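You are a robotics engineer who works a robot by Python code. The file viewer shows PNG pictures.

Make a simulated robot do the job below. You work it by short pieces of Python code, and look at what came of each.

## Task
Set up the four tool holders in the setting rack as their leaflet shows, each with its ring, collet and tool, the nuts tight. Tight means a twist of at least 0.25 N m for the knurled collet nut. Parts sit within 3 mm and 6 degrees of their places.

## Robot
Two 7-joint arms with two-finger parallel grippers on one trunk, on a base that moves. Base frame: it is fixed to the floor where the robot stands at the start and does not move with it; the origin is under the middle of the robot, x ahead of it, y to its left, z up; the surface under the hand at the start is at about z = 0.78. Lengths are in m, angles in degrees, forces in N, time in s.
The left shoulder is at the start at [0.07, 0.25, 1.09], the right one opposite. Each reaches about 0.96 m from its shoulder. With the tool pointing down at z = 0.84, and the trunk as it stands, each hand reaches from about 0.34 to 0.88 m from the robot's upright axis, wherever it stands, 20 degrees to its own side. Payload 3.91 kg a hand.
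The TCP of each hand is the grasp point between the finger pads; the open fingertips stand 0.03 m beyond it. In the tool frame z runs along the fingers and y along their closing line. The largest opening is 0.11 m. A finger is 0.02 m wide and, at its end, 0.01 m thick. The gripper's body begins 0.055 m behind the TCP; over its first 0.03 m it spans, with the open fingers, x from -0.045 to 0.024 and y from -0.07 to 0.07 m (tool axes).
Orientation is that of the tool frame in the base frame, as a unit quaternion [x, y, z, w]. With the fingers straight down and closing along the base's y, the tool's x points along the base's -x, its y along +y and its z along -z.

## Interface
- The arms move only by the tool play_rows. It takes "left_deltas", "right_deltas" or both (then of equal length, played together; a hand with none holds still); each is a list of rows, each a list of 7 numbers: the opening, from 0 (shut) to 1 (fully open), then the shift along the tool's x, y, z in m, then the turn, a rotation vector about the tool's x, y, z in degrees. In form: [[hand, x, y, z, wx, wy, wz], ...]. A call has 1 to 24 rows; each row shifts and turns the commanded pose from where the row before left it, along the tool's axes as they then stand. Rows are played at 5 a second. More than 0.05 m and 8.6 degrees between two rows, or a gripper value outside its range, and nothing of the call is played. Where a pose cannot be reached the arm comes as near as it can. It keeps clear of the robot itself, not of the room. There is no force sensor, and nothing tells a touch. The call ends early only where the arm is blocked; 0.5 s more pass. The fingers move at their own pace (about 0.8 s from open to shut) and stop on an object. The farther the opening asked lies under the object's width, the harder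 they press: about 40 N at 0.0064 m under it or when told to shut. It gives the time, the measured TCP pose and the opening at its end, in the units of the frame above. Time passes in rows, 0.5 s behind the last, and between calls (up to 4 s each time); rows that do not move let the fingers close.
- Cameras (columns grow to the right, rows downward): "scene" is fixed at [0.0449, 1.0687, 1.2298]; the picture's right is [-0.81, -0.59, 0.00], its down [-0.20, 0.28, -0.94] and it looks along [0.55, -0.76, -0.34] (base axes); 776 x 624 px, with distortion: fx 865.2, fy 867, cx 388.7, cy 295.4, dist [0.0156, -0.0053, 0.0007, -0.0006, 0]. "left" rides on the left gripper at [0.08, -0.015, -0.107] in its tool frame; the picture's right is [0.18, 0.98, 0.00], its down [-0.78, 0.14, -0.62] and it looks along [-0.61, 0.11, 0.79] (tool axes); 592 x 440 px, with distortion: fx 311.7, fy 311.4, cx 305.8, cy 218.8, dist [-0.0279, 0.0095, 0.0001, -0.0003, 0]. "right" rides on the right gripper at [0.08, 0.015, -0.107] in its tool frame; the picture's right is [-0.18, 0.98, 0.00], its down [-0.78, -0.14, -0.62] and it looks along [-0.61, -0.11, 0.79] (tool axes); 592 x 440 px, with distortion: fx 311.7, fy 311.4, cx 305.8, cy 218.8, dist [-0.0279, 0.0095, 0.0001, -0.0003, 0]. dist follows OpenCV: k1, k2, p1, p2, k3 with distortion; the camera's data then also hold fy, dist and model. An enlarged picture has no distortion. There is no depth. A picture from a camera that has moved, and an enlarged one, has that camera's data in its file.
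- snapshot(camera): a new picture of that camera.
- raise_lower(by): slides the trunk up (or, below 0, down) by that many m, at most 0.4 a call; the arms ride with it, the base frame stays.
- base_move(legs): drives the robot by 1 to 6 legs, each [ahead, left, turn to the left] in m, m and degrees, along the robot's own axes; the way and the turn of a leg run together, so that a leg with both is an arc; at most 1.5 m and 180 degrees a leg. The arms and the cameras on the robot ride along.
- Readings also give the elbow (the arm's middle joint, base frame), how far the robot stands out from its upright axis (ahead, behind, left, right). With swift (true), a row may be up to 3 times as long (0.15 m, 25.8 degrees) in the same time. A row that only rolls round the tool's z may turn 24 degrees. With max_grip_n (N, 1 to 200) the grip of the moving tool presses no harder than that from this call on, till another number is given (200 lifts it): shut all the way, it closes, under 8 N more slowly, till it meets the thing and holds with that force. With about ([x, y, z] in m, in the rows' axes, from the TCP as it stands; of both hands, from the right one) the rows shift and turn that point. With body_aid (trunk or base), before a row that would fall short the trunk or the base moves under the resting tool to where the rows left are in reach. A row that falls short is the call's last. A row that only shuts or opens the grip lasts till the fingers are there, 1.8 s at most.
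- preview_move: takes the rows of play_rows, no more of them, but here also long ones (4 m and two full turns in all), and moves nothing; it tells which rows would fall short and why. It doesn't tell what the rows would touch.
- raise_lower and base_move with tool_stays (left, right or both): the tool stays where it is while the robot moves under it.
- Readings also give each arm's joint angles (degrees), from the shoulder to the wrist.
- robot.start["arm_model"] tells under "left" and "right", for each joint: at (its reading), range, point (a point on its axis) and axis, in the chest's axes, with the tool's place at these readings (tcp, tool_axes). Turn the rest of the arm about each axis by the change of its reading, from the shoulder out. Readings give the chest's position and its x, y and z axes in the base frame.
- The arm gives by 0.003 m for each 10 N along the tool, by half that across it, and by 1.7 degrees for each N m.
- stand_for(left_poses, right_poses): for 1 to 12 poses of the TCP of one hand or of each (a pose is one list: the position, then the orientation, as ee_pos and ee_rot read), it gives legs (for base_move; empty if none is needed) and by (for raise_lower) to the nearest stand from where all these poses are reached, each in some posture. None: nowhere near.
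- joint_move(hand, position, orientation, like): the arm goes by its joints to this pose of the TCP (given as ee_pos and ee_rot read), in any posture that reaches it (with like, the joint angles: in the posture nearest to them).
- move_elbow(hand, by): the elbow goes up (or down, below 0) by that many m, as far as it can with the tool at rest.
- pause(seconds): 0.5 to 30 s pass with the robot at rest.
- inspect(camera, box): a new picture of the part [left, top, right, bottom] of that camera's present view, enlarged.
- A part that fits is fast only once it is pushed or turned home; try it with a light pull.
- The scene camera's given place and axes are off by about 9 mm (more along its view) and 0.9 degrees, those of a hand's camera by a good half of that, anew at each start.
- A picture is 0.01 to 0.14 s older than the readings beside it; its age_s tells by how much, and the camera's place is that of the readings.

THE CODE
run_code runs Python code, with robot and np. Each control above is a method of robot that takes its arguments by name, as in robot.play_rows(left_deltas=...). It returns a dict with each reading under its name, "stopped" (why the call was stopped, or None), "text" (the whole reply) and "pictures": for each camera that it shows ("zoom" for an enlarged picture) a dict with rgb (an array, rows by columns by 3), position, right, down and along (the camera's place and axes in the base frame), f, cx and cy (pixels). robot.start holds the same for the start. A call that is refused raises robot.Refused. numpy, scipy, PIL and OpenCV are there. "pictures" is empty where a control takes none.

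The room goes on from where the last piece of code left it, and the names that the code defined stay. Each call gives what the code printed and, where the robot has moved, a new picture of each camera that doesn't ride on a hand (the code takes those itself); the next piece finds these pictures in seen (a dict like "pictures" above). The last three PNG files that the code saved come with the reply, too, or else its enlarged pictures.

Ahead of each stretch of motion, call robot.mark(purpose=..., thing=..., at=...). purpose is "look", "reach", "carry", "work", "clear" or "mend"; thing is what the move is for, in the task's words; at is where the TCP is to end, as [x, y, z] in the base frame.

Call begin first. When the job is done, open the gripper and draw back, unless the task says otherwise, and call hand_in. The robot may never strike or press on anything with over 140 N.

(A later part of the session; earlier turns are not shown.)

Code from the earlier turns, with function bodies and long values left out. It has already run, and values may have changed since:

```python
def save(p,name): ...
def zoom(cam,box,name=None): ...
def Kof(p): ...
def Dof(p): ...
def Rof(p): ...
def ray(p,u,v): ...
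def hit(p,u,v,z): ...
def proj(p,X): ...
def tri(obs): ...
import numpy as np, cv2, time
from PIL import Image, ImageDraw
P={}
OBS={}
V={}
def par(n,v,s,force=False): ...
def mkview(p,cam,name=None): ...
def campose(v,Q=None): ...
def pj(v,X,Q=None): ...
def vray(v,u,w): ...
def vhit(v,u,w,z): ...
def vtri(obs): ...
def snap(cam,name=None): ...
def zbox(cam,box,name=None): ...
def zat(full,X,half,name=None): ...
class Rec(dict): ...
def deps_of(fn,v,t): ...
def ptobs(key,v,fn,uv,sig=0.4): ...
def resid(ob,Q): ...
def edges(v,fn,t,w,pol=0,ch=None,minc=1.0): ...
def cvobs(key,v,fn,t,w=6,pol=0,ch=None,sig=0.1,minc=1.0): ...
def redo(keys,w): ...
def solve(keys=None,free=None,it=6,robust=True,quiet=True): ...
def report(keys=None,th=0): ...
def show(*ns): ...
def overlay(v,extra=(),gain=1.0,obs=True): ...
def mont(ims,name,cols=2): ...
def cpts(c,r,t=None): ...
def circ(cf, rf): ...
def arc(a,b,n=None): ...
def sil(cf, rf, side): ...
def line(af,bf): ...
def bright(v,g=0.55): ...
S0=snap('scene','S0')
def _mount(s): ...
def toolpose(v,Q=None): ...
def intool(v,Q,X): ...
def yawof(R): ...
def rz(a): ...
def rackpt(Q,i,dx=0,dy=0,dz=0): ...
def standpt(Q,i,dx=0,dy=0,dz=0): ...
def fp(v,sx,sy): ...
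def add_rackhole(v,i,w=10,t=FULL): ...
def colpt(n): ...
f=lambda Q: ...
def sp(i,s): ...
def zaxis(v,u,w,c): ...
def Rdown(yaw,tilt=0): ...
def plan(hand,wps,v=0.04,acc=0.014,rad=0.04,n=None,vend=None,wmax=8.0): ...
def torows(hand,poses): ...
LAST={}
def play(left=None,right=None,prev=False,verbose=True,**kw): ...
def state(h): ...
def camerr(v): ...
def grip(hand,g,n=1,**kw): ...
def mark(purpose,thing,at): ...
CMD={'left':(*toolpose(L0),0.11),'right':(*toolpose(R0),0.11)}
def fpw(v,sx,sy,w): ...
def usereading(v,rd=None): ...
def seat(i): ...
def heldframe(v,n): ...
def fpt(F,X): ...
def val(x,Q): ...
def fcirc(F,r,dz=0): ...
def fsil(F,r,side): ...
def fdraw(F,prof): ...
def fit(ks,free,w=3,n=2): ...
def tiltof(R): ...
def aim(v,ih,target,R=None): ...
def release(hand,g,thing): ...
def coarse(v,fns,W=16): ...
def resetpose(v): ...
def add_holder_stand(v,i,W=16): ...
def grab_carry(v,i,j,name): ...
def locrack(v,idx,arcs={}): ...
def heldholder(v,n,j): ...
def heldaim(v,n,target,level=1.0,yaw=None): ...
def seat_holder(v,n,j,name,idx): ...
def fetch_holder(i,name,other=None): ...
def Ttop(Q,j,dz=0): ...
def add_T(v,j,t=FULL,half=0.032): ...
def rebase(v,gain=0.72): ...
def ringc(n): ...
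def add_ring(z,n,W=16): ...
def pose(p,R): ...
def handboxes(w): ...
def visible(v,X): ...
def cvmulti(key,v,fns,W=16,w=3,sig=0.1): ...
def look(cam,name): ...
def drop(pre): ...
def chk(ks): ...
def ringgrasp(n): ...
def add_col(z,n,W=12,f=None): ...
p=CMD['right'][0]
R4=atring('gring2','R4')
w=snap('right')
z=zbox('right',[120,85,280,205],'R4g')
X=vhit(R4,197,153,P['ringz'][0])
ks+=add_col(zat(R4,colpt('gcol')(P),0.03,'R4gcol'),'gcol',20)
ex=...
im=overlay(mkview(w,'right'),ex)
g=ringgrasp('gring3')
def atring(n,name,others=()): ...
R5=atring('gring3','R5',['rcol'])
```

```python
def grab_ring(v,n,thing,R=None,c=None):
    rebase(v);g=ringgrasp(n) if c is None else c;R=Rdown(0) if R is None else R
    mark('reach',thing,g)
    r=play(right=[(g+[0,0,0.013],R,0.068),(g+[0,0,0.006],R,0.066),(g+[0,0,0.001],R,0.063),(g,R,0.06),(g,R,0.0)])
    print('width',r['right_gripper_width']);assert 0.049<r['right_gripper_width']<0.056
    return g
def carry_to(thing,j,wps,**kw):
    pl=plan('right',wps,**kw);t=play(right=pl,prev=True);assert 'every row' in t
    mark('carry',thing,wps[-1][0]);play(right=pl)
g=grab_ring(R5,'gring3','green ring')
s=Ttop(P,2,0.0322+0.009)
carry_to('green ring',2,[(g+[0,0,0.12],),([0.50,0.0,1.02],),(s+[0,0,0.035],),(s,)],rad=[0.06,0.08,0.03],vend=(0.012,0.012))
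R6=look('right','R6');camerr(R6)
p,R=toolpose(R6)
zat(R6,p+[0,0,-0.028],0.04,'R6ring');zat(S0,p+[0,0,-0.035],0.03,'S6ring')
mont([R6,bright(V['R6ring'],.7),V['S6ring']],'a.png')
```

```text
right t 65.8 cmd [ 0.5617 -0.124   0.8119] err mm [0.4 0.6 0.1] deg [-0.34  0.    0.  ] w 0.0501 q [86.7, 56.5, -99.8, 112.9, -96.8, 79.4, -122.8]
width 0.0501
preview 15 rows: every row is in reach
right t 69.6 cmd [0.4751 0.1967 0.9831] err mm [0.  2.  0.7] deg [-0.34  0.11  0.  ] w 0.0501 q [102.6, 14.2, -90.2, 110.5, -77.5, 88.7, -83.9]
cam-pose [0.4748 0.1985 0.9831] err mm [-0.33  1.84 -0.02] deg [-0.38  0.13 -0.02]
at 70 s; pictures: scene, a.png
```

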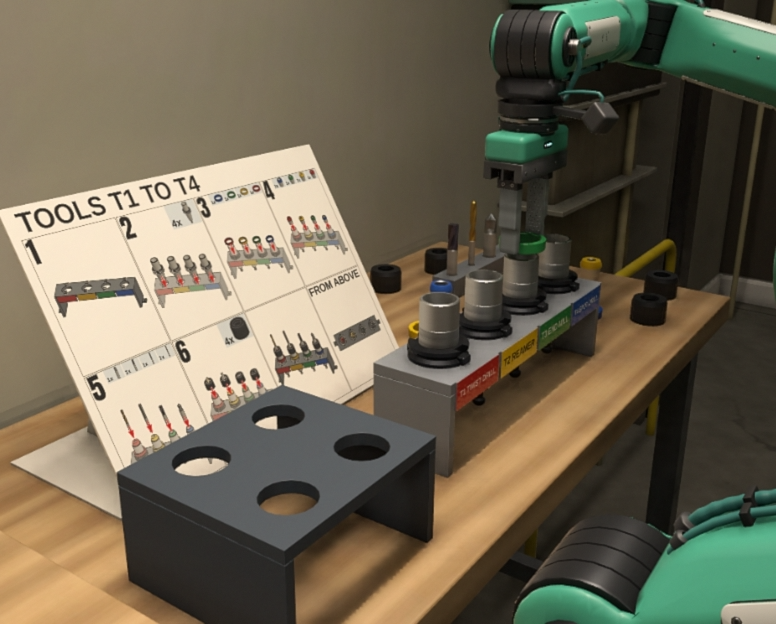

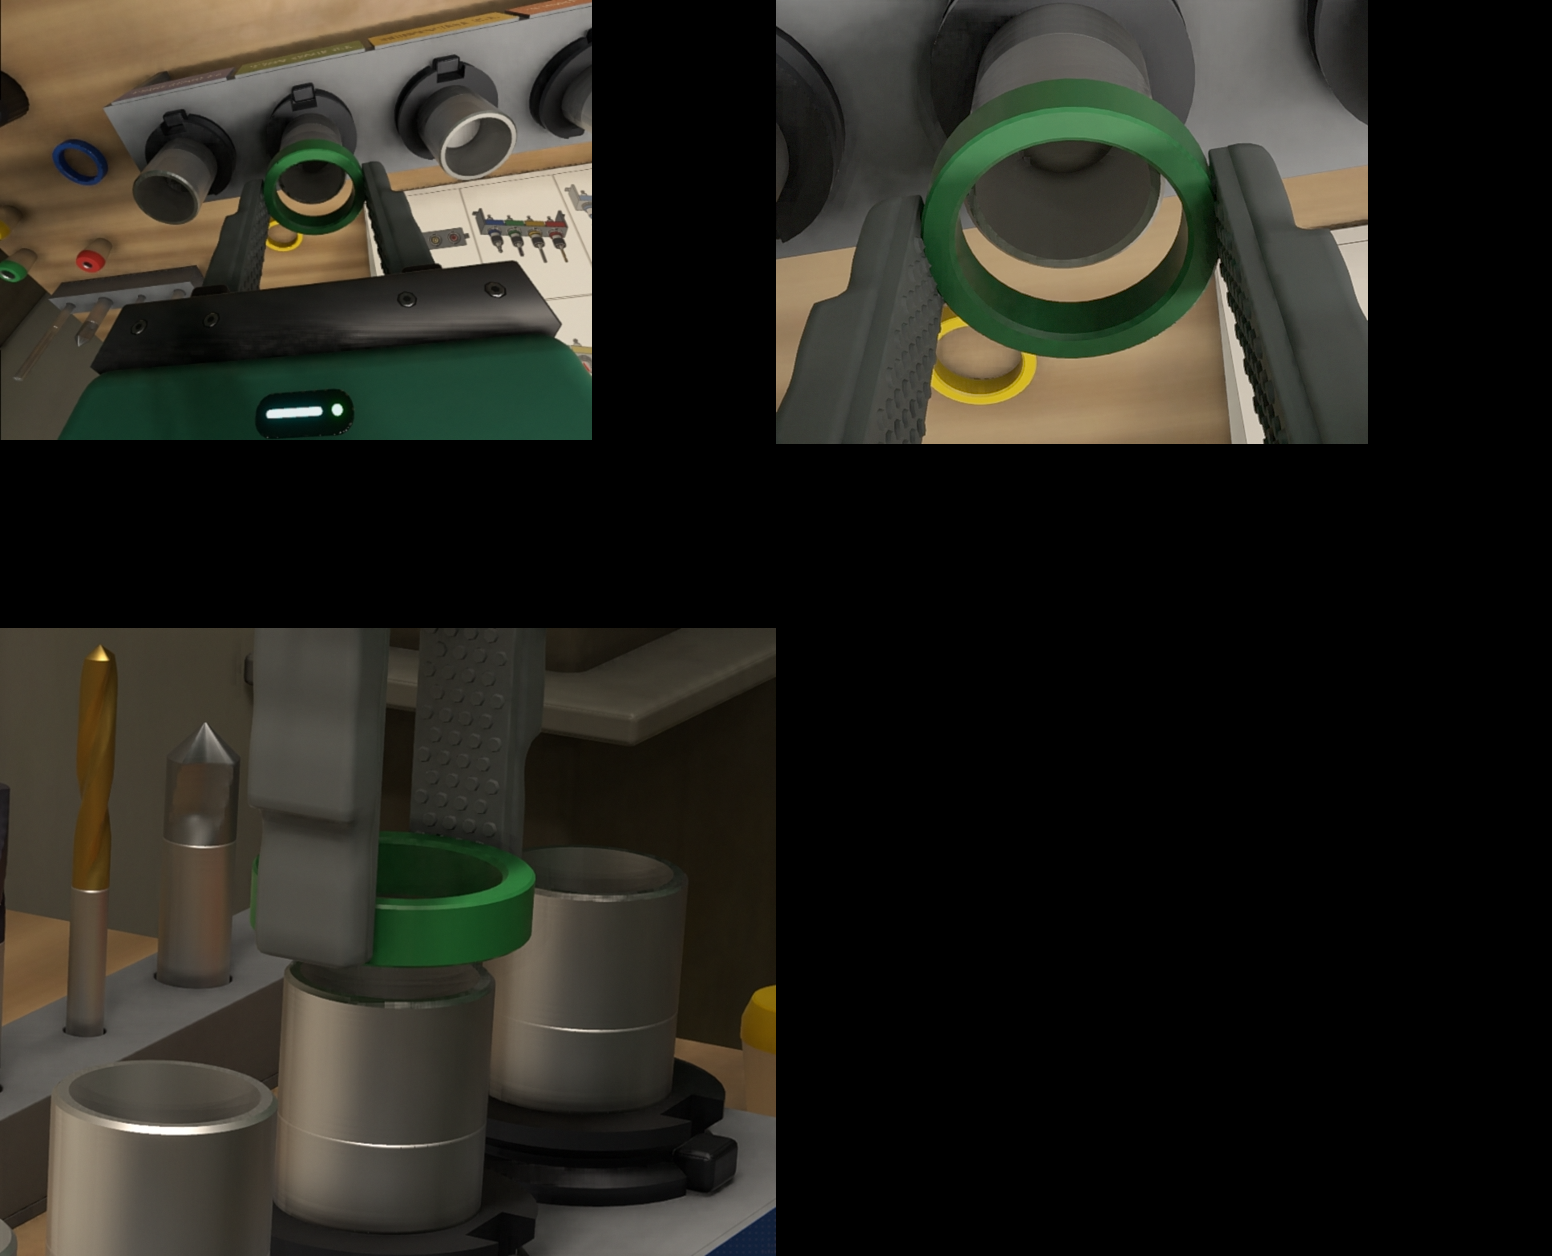

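```python
RCH={'y':[.5,.5,-1],'g':[-1,1,0],'r':[1,-1,0],'b':[-1,0,1]}
par('ro',0.0266,0.0005);par('ri',0.0205,0.0005);par('rho',0.0053,0.0007);par('rhi',0.005,0.0007)
def toward(v,F):
    p,R=F(P);d=R.T@(campose(v)[0]-p);return np.degrees(np.arctan2(d[1],d[0]))
def ring_fns(z,F,c):
    a=toward(z,F);ch=RCH[c];neg=lambda k:(lambda Q:-Q[k][0])
    f=[(fcirc(F,'ro',neg('rho')),arc(a-72,a+72,24),-1,ch),(fcirc(F,'ro','rho'),arc(a+110,a+250,24),-1,ch)]
    if z['cam']!='scene': f+=[(fcirc(F,'ri','rhi'),arc(a-60,a+60,20),1,ch),(fcirc(F,'ri',neg('rhi')),arc(a+130,a+230,16),1,ch)]
    else: f+=[(fsil(F,'ro',s),np.linspace(-0.004,0.004,8),-s if 0 else 0,ch) for s in (1,-1)]
    return f
def locT(v,js,free=()):
    ks=[]
    for j in js: ks+=add_T(v,j)
    fit(ks,[v['deps'][1]]+list(free));return ks
ks=locT(R6,[1,3]);chk(ks);camerr(R6)
par('ihg',[0,0,0.0262,0,0,0],[.002,.002,.002,.015,.03,.001]);F=heldframe(R6,'ihg')
k2=cvmulti('R6ring',V['R6ring'],ring_fns(V['R6ring'],F,'g'),16,4)+cvmulti('S6ring',V['S6ring'],ring_fns(V['S6ring'],F,'g'),12,4)
fit(ks+k2,[R6['deps'][1],'ihg','ro','ri','rho','rhi']);chk(ks+k2);show('ihg','ro','ri','rho','rhi');camerr(R6)
print('ring - holder',(F(P)[0]-Ttop(P,2))*1000,tiltof(F(P)[1]))
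mont([overlay(V['R6ring'],[cpts(Ttop(P,2),P['hri'][0])],1.5),overlay(V['S6ring'],[],1.5),overlay(V['R6T1']),overlay(V['R6T3'],[],1.5)],'a.png')
```

```text
R6T1 45 0.04 | R6T3 40 0.08
cam-pose [0.4749 0.1984 0.9832] err mm [-0.15  1.75  0.04] deg [-0.37  0.15 -0.03]
R6T1 45 0.04 | R6T3 40 0.09 | R6ring 20 0.09 | R6ring.1 21 0.04 | R6ring.2 20 0.21 | R6ring.3 16 0.05 | S6ring 13 0.04 | S6ring.1 12 0.06 | S6ring.2 8 0.01
ihg [-0.03  0.12 26.09  4.1   9.86  0.  ] +- [0.06 0.03 0.08 2.19 3.91 1.  ]
ro [26.37] +- [0.04]
ri [20.56] +- [0.08]
rho [5.54] +- [0.07]
rhi [4.68] +- [0.17]
cam-pose [0.4749 0.1985 0.9832] err mm [-0.18  1.77  0.04] deg [-0.38  0.11 -0.03]
ring - holder [-0.2065  1.7189 15.1518] [0.68 0.61]
at 70 s; pictures: a.png
```

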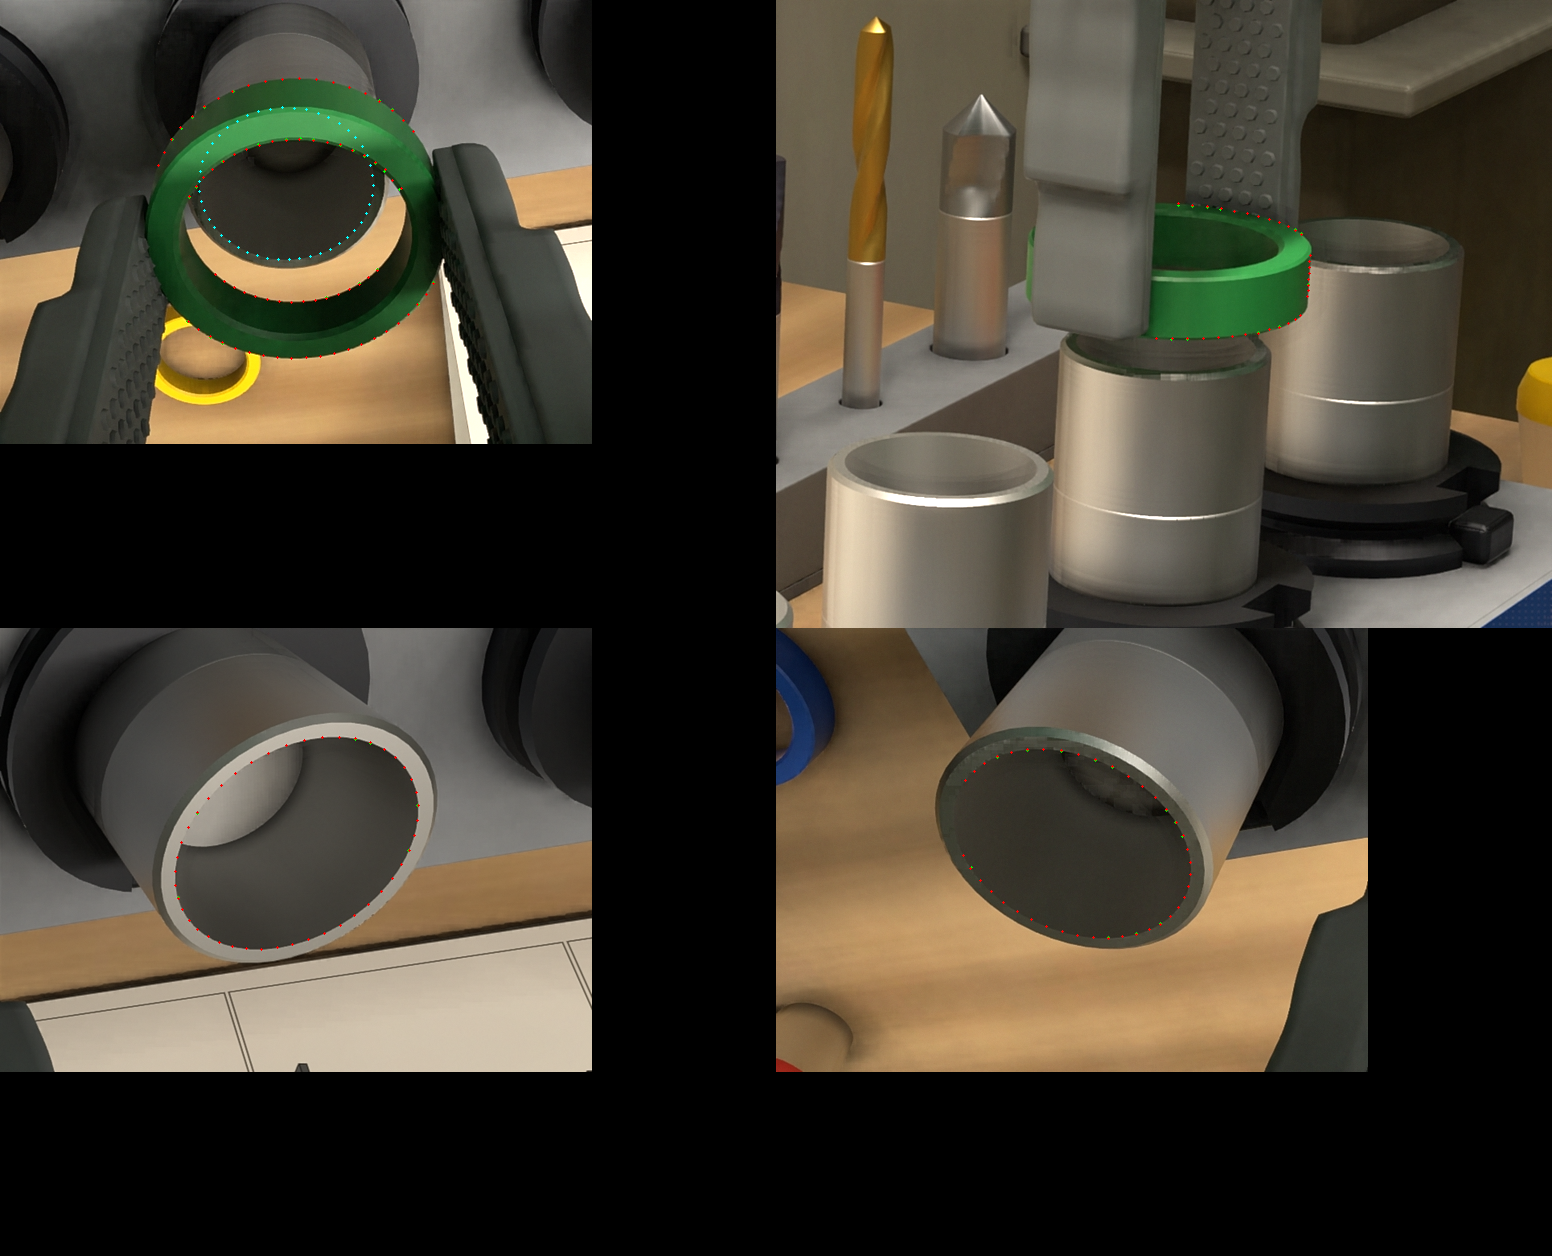

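```python
def zerr(h='right'): return LAST[h+'_ee_pos'][2]-CMD[h][0][2]
def put_ring(v,n,j,thing):
    s,R=heldaim(v,n,Ttop(P,j,-0.040),0.7)
    mark('carry',thing,s)
    play(right=[(s+[0,0,d],R,0) for d in (0.052,0.0495,0.047,0.044,0.04,0.034)])
    assert zerr()<0.0035,'ring does not go on'
    play(right=[(s+[0,0,d],R,0) for d in (0.027,0.019,0.012,0.006,0.002,-0.001,-0.002)])
    w=look('right',v['name']+'b');camerr(w);F=heldframe(w,n);e=(F(P)[0]-Ttop(P,j,-0.040))*1000;print('ring - seat',e)
    b=zat(S0,Ttop(P,j,-0.03),0.04);a=zat(w,Ttop(P,j,-0.035),0.04)
    seatc=[cpts(Ttop(P,j,-0.040+d),0.0264) for d in (-0.0055,0.0055)]
    mont([overlay(b,seatc,1.6),overlay(a,seatc,1.5)],'a.png');return e
e=put_ring(R6,'ihg',2,'green ring')
```

```text
right t 71.2 cmd [0.4749 0.1966 0.962 ] err mm [-0.7  0.7 -1.9] deg [-0.05 -0.33  0.03] w 0.0501 q [100.9, 14.5, -91.8, 111.9, -80.5, 87.0, -83.0]
right t 72.7 cmd [0.4749 0.1966 0.926 ] err mm [ 0.5 -0.5  2.2] deg [-0.28  0.13  0.03] w 0.0501 q [98.1, 14.3, -94.2, 112.0, -83.8, 85.2, -82.9]
cam-pose [0.475  0.1965 0.9283] err mm [ 0.11 -0.08  2.26] deg [-0.25  0.14  0.02]
ring - seat [ 0.0436 -0.1992  0.2611]
at 73 s; pictures: scene, a.png
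```

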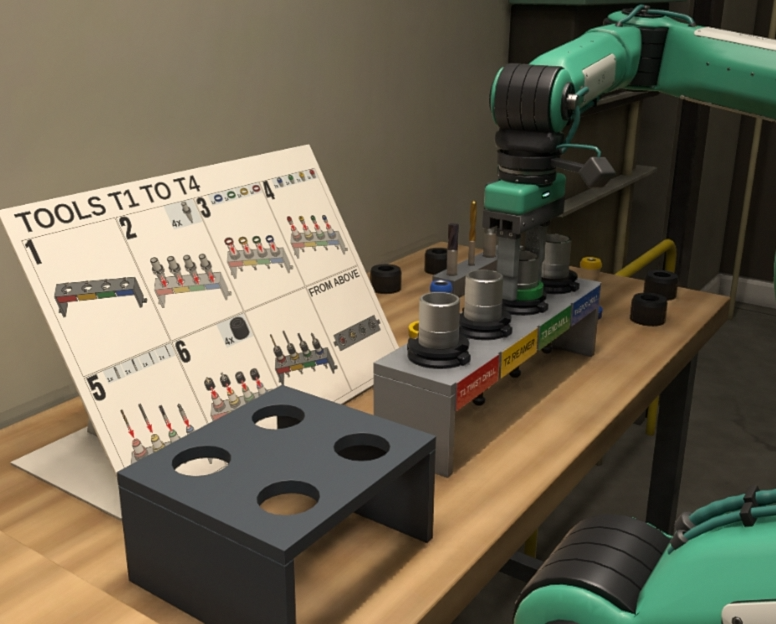

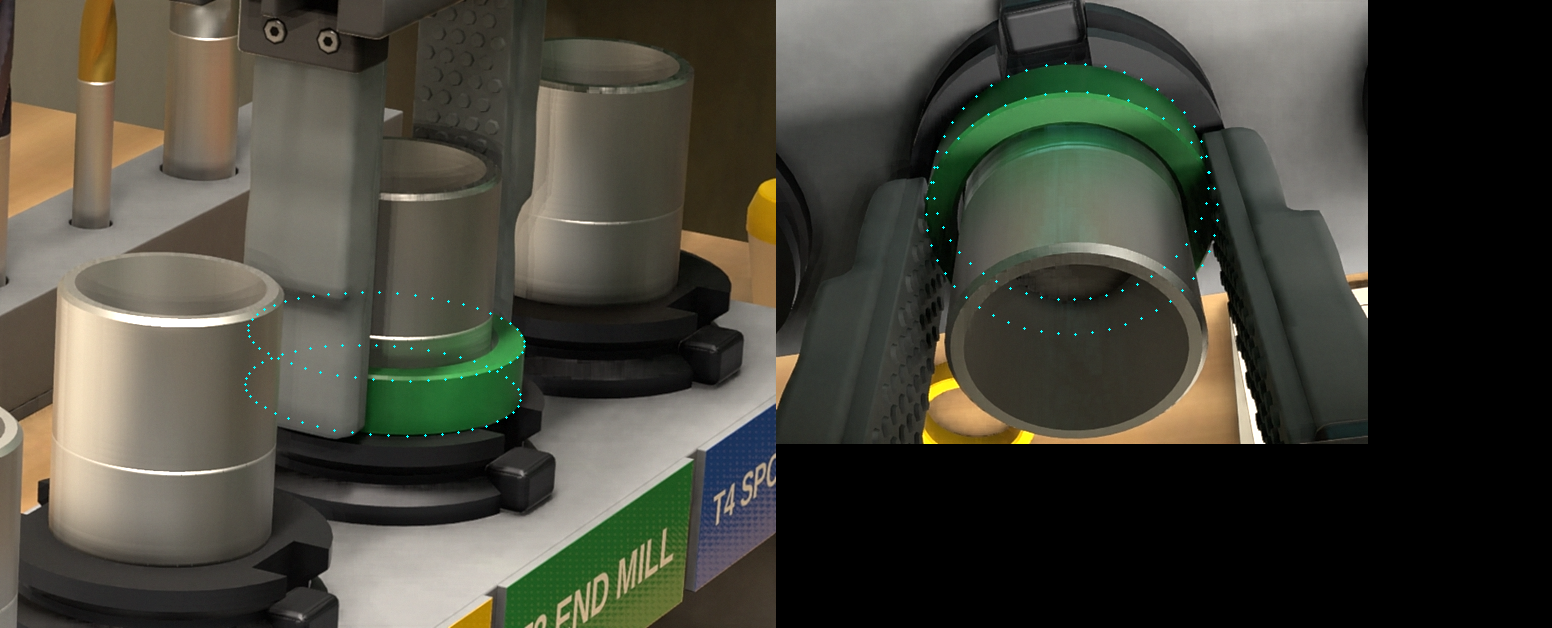

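```python
def letgo(thing,w):
    p,R,_=CMD['right'];mark('clear',thing,p+[0,0,0.07]);play(right=[(p,R,w)],verbose=False);return p
def reach(thing,wps,at=None,**kw):
    pl=plan('right',wps,**kw);t=play(right=pl,prev=True);assert 'every row' in t
    mark('reach',thing,wps[-1][0] if at is None else at);play(right=pl)
p=letgo('green ring',0.066);g=ringgrasp('bring')
reach('blue ring',[(p+[0,0,0.085],),([g[0],g[1],1.0],Rdown(0),0.072),(g+[0,0,0.022],)],g,rad=[0.03,0.07],vend=(0.02,0.015))
R7=atring('bring','R7')
```

```text
preview 15 rows: every row is in reach
right t 77.4 cmd [ 0.5029 -0.0711  0.8339] err mm [-0.7 -1.7  2.8] deg [-0.11 -0.34  0.  ] w 0.0712 q [87.4, 54.9, -98.6, 124.2, -97.7, 82.0, -110.0]
R7bring_bring 32 0.13 | R7bring_bring.1 29 0.30
cam-pose [ 0.5027 -0.0732  0.8359] err mm [-0.25 -2.1   1.95] deg [-0.13 -0.27 -0.04]
ok True
at 77 s; pictures: scene, a.png
```

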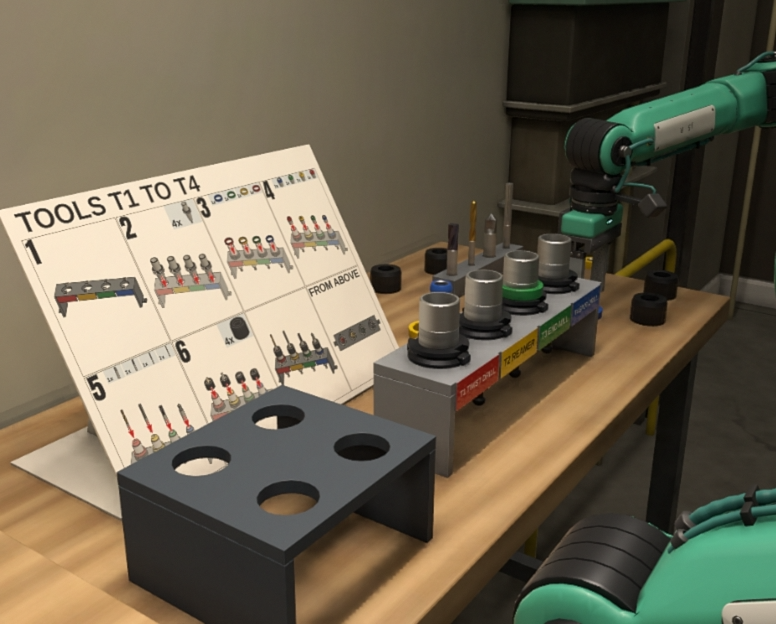

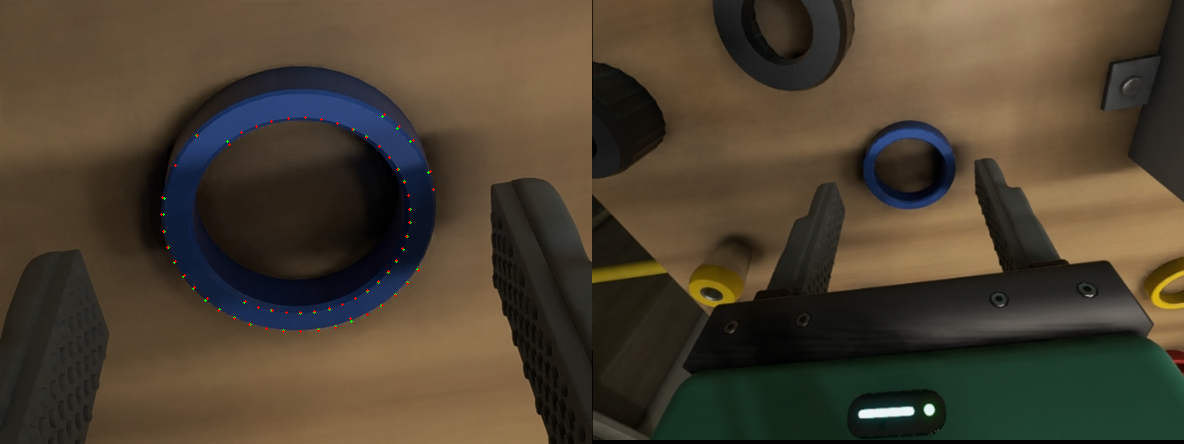

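```python
zbox('right',[100,0,280,135],'R7nut');save({'rgb':bright(V['R7nut'],.5)},'b.png')
def heldring(v,n,c,j,js,init=None):
    ks=locT(v,js)
    par(n,[0,0,0.0262,0,0,0] if init is None else init,[.002,.002,.002,.015,.03,.001]);F=heldframe(v,n)
    a=zat(v,F(P)[0],0.04,v['name']+'ring');b=zat(S0,F(P)[0]-[0,0,0.008],0.03,v['name']+'Sring')
    k2=cvmulti(a['name'],a,ring_fns(a,F,c),16,4)+cvmulti(b['name'],b,ring_fns(b,F,c),12,4)
    fit(ks+k2,[v['deps'][1],n]);chk(ks+k2);show(n);camerr(v)
    print('ring - holder',(F(P)[0]-Ttop(P,j))*1000,tiltof(F(P)[1]))
    mont([overlay(a,[cpts(Ttop(P,j),P['hri'][0])],1.5),overlay(b,[],1.5)],'a.png')
g=grab_ring(R7,'bring','blue ring')
s=Ttop(P,3,0.0322+0.009)
carry_to('blue ring',3,[(g+[0,0,0.195],),(s+[0,0,0.035],),(s,)],rad=[0.07,0.03],vend=(0.012,0.012))
R8=look('right','R8');heldring(R8,'ihb','b',3,[2])
```

```text
right t 79.4 cmd [ 0.5029 -0.0711  0.8119] err mm [-0.5  1.2 -1.2] deg [0.   0.11 0.  ] w 0.0502 q [84.7, 54.1, -99.7, 122.8, -100.3, 80.0, -110.0]
width 0.0502
preview 12 rows: every row is in reach
right t 82.8 cmd [0.476  0.1077 0.9831] err mm [ 0.5  1.9 -3.5] deg [0.   0.23 0.  ] w 0.0502 q [101.9, 27.7, -90.0, 119.3, -78.0, 89.7, -88.4]
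R8T2 45 0.02 | R8ring 17 0.12 | R8ring.1 22 0.06 | R8ring.2 20 0.16 | R8ring.3 16 0.07 | R8Sring 13 0.06 | R8Sring.1 12 0.07 | R8Sring.2 8 0.02
ihb [ 0.11  0.07 24.57  6.34 10.56  0.  ] +- [0.07 0.03 0.11 1.61 1.7  1.  ]
cam-pose [0.477  0.1098 0.9793] err mm [ 0.99  2.06 -3.79] deg [-0.16  0.11 -0.14]
ring - holder [ 0.8372  2.0613 12.8406] [0.72 0.52]
at 83 s; pictures: scene, b.png, a.png
```

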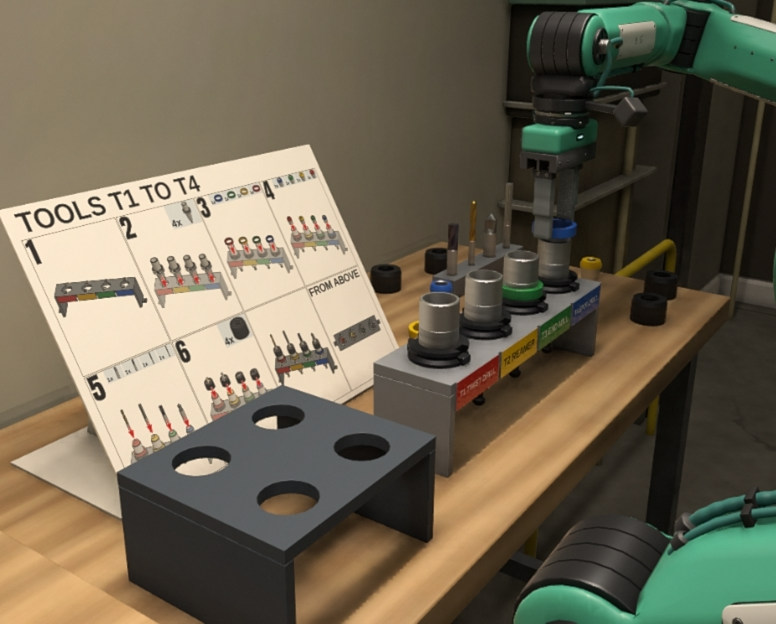

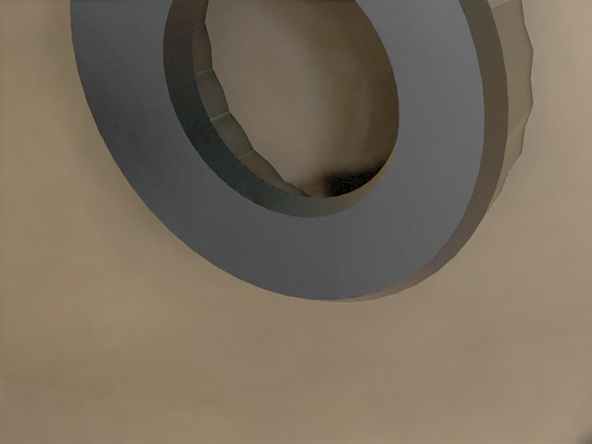

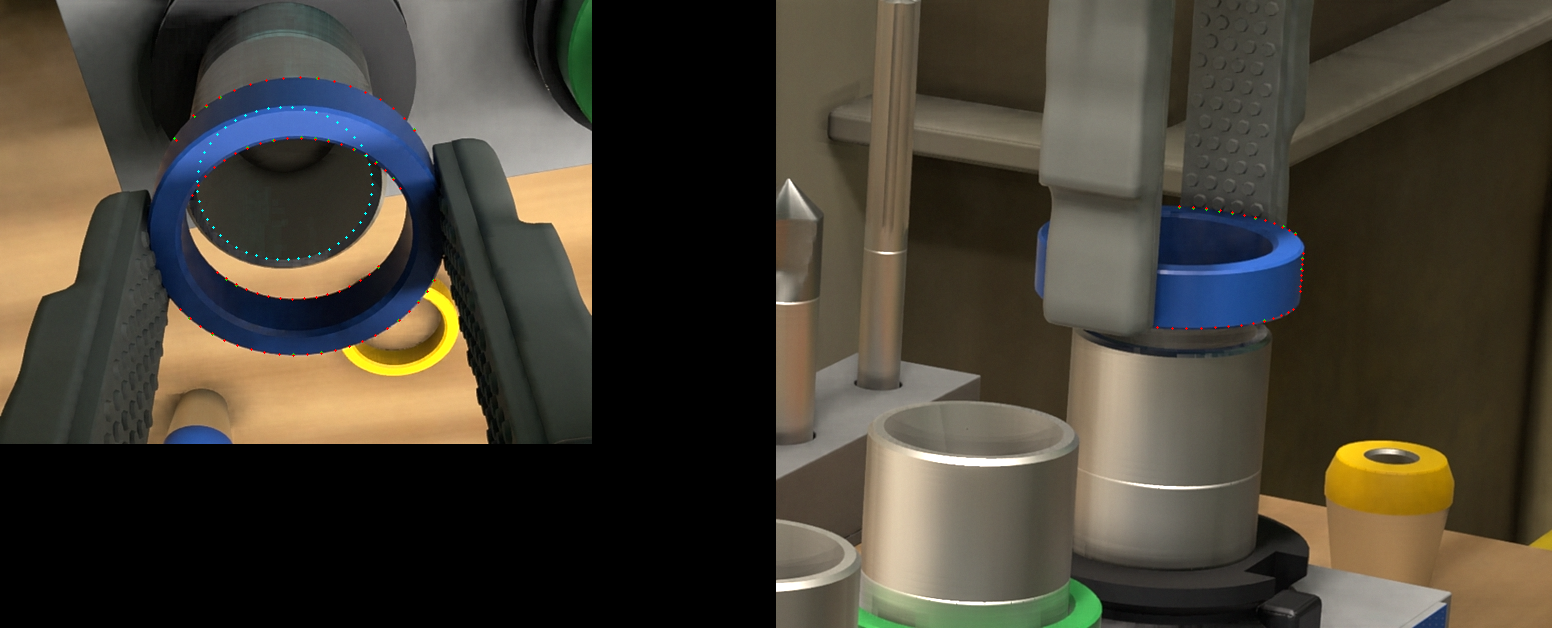

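```python
e=put_ring(R8,'ihb',3,'blue ring')
```

```text
right t 84.5 cmd [0.4759 0.1076 0.9605] err mm [-0.2  0.6  0.1] deg [0.02 0.05 0.02] w 0.0502 q [100.3, 28.2, -91.2, 120.6, -80.8, 88.3, -87.8]
right t 85.9 cmd [0.4759 0.1076 0.9245] err mm [ 1.1 -0.1  1.1] deg [0.02 0.05 0.14] w 0.0502 q [98.1, 28.1, -94.3, 121.0, -84.6, 85.7, -87.5]
cam-pose [0.4761 0.1073 0.9264] err mm [ 0.2  -0.29  1.88] deg [0.01 0.04 0.11]
ring - seat [ 0.1848 -0.29   -0.1239]
at 86 s; pictures: scene, a.png
```

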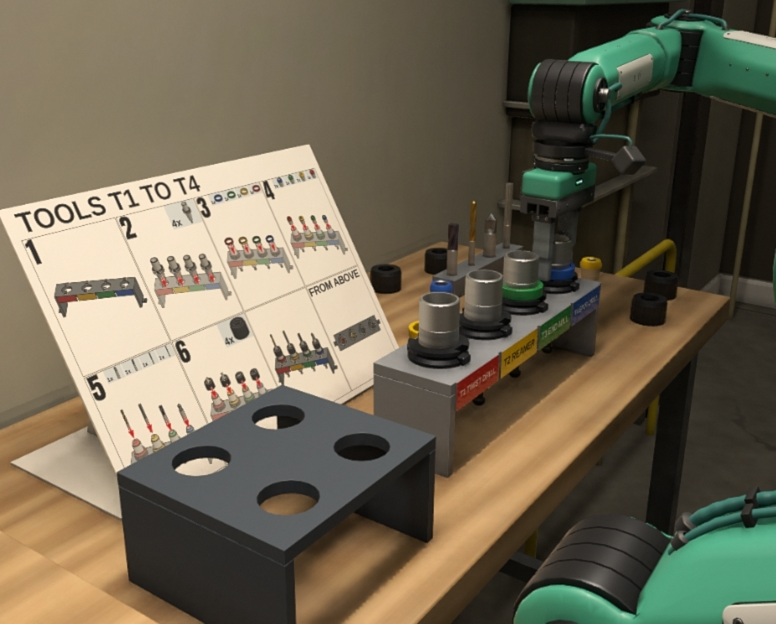

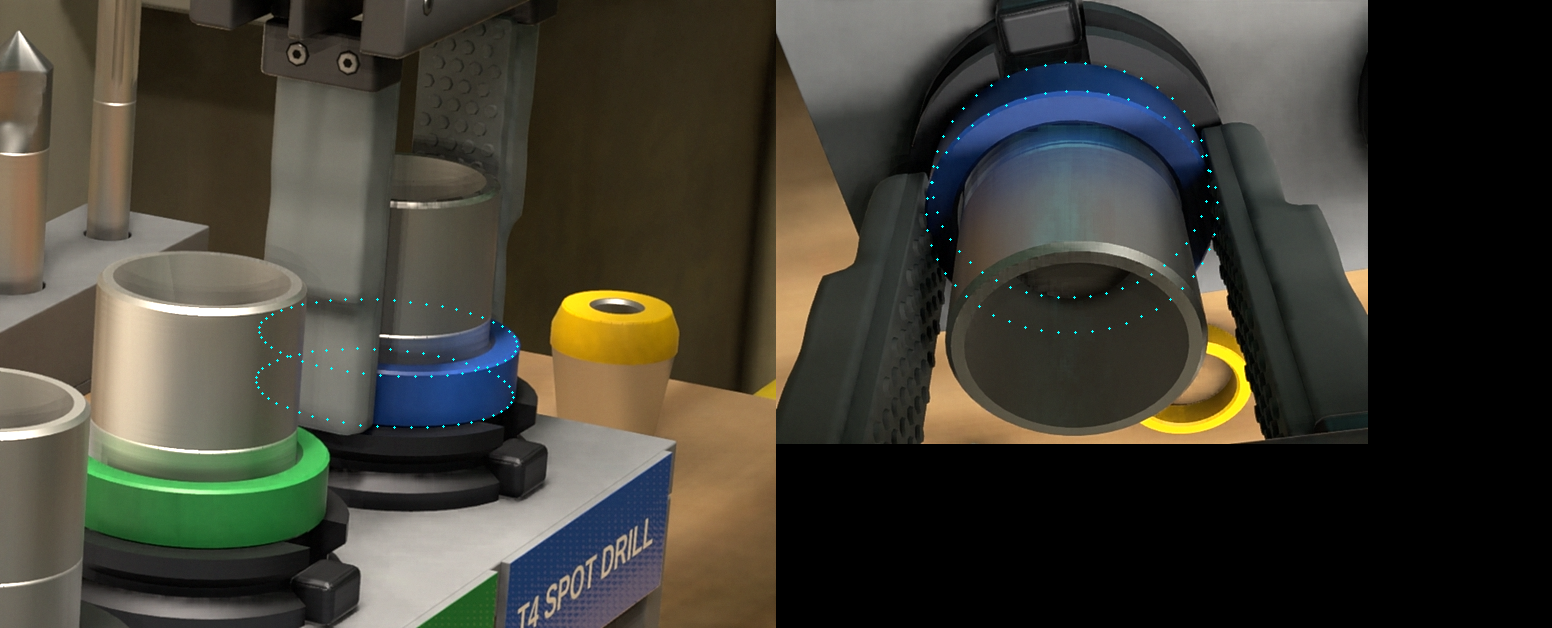

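```python
w=V['R8b'];z=zat(S0,intool(w,P,[0.04,0,-0.12]),0.10,'S8cam')
def boxpts(lo,hi,n=12):
    out=[]
    for ax in range(3):
        o=[a for a in range(3) if a!=ax]
        for s0 in (lo,hi):
            for s1 in (lo,hi):
                X=np.zeros((n,3));X[:,ax]=np.linspace(lo[ax],hi[ax],n);X[:,o[0]]=s0[o[0]];X[:,o[1]]=s1[o[1]];out.append(X)
    return np.vstack(out)
im=overlay(z,[intool(w,P,boxpts((0.07,-0.005,-0.145),(0.115,0.035,-0.095))),intool(w,P,boxpts((-0.045,-0.07,-0.085),(0.024,0.07,-0.055)))],1.7)
Image.fromarray(cv2.resize(im,None,fx=1.6,fy=1.6)).save('a.png')
```

```text
at 86 s; pictures: a.png
```

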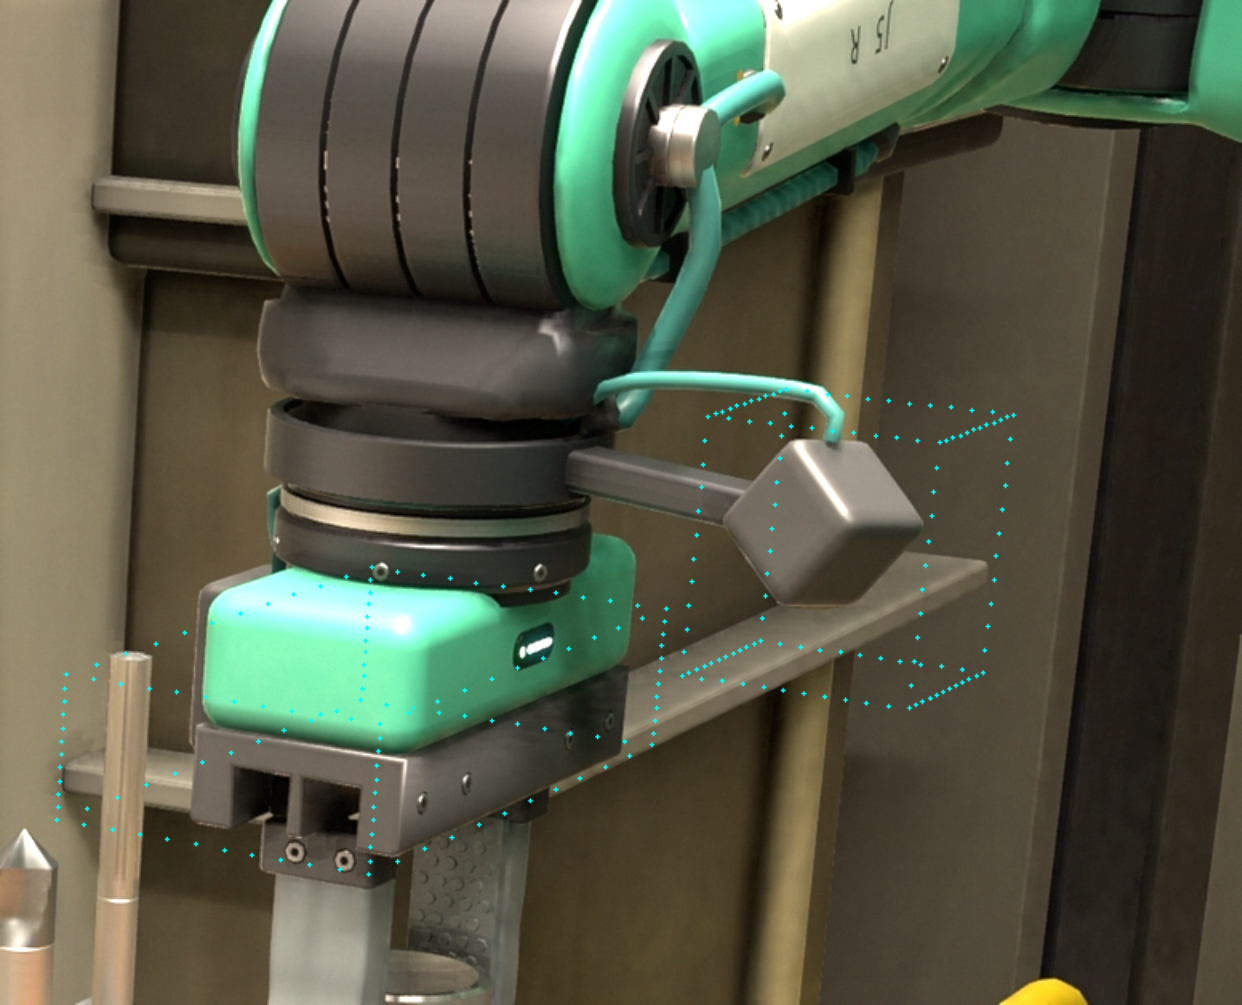

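```python
p=letgo('blue ring',0.066);g=ringgrasp('yring')
reach('yellow ring',[(p+[0,0,0.085],),([g[0],g[1],1.0],Rdown(0),0.072),(g+[0,0,0.022],)],g,rad=[0.03,0.07],vend=(0.02,0.015))
R9=atring('yring','R9')
```

```text
preview 13 rows: every row is in reach
right t 89.5 cmd [0.644  0.1297 0.8339] err mm [2.6 0.4 0.3] deg [-0.11 -0.11  0.  ] w 0.0713 q [88.0, 19.0, -97.8, 87.8, -91.6, 81.5, -111.0]
R9yring_yring 33 0.28 | R9yring_yring.1 45 0.32
cam-pose [0.6465 0.1306 0.8344] err mm [2.48 0.92 0.54] deg [-0.08 -0.06 -0.04]
ok True
at 89 s; pictures: scene, a.png
```

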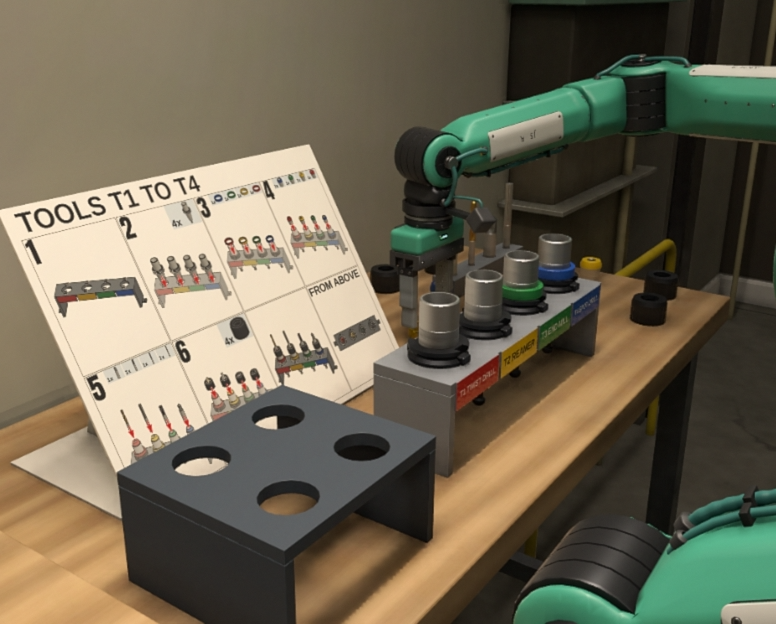

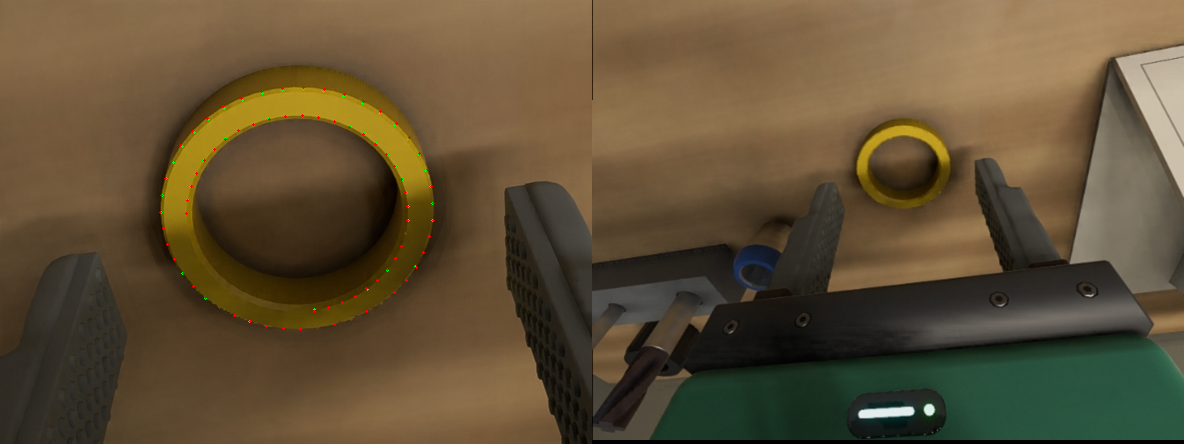

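```python
g=grab_ring(R9,'yring','yellow ring')
s=Ttop(P,1,0.0322+0.009)
carry_to('yellow ring',1,[(g+[0,0,0.195],),(s+[0,0,0.035],),(s,)],rad=[0.07,0.03],vend=(0.012,0.012))
R10=look('right','R10');heldring(R10,'ihy','y',1,[0,2])
```

```text
right t 91.4 cmd [0.644  0.1297 0.8119] err mm [-0.9 -1.  -0.1] deg [ 0.11 -0.11  0.  ] w 0.0498 q [86.4, 19.2, -98.7, 87.8, -93.2, 79.8, -110.8]
width 0.0498
preview 14 rows: every row is in reach
right t 94.7 cmd [0.4731 0.2866 0.9831] err mm [-2.3 -2.4  1. ] deg [0.11 0.   0.  ] w 0.0498 q [101.8, 2.0, -88.5, 100.0, -78.2, 89.5, -81.9]
R10T0 45 0.08 | R10T2 45 0.12 | R10ring 21 0.15 | R10ring.1 22 0.33 | R10ring.2 20 0.34 | R10ring.3 14 0.30 | R10Sring 13 0.04 | R10Sring.1 13 0.05 | R10Sring.2 8 0.02
ihy [-1.1   0.03 26.56  5.23  7.56 -0.  ] +- [0.04 0.03 0.06 1.64 1.28 1.  ]
cam-pose [0.4706 0.2841 0.9847] err mm [-2.5  -2.52  1.53] deg [0.11 0.03 0.06]
ring - holder [-1.4227 -2.433  16.1684] [0.46 0.19]
at 95 s; pictures: scene, a.png
```

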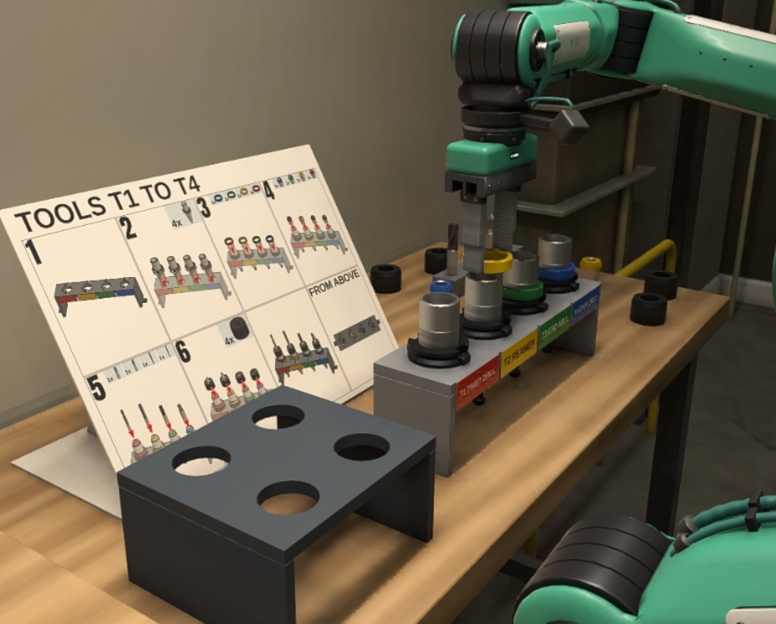

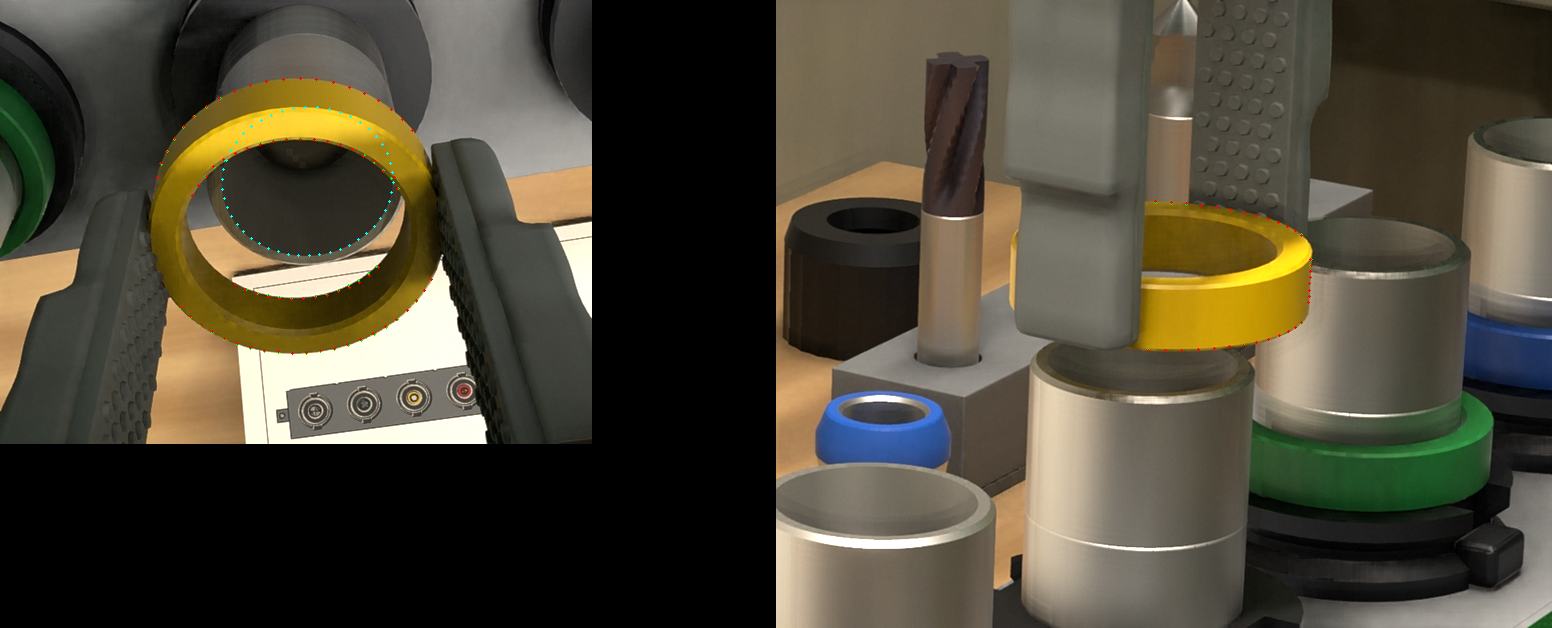

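```python
e=put_ring(R10,'ihy',1,'yellow ring')
```

```text
right t 96.2 cmd [0.4719 0.2865 0.9625] err mm [ 0.5  0.4 -1.9] deg [-0.01  0.06 -0.06] w 0.0498 q [100.1, 1.6, -90.2, 100.3, -80.5, 87.9, -81.5]
right t 97.8 cmd [0.4719 0.2865 0.9265] err mm [0.9 0.6 1.6] deg [-0.13 -0.05 -0.06] w 0.0498 q [97.6, 1.4, -92.8, 100.6, -83.5, 85.8, -81.2]
cam-pose [0.4731 0.2871 0.9282] err mm [1.26 0.66 1.77] deg [-0.08 -0.07 -0.04]
ring - seat [ 1.2913  0.6242 -0.2291]
at 98 s; pictures: scene, a.png
```

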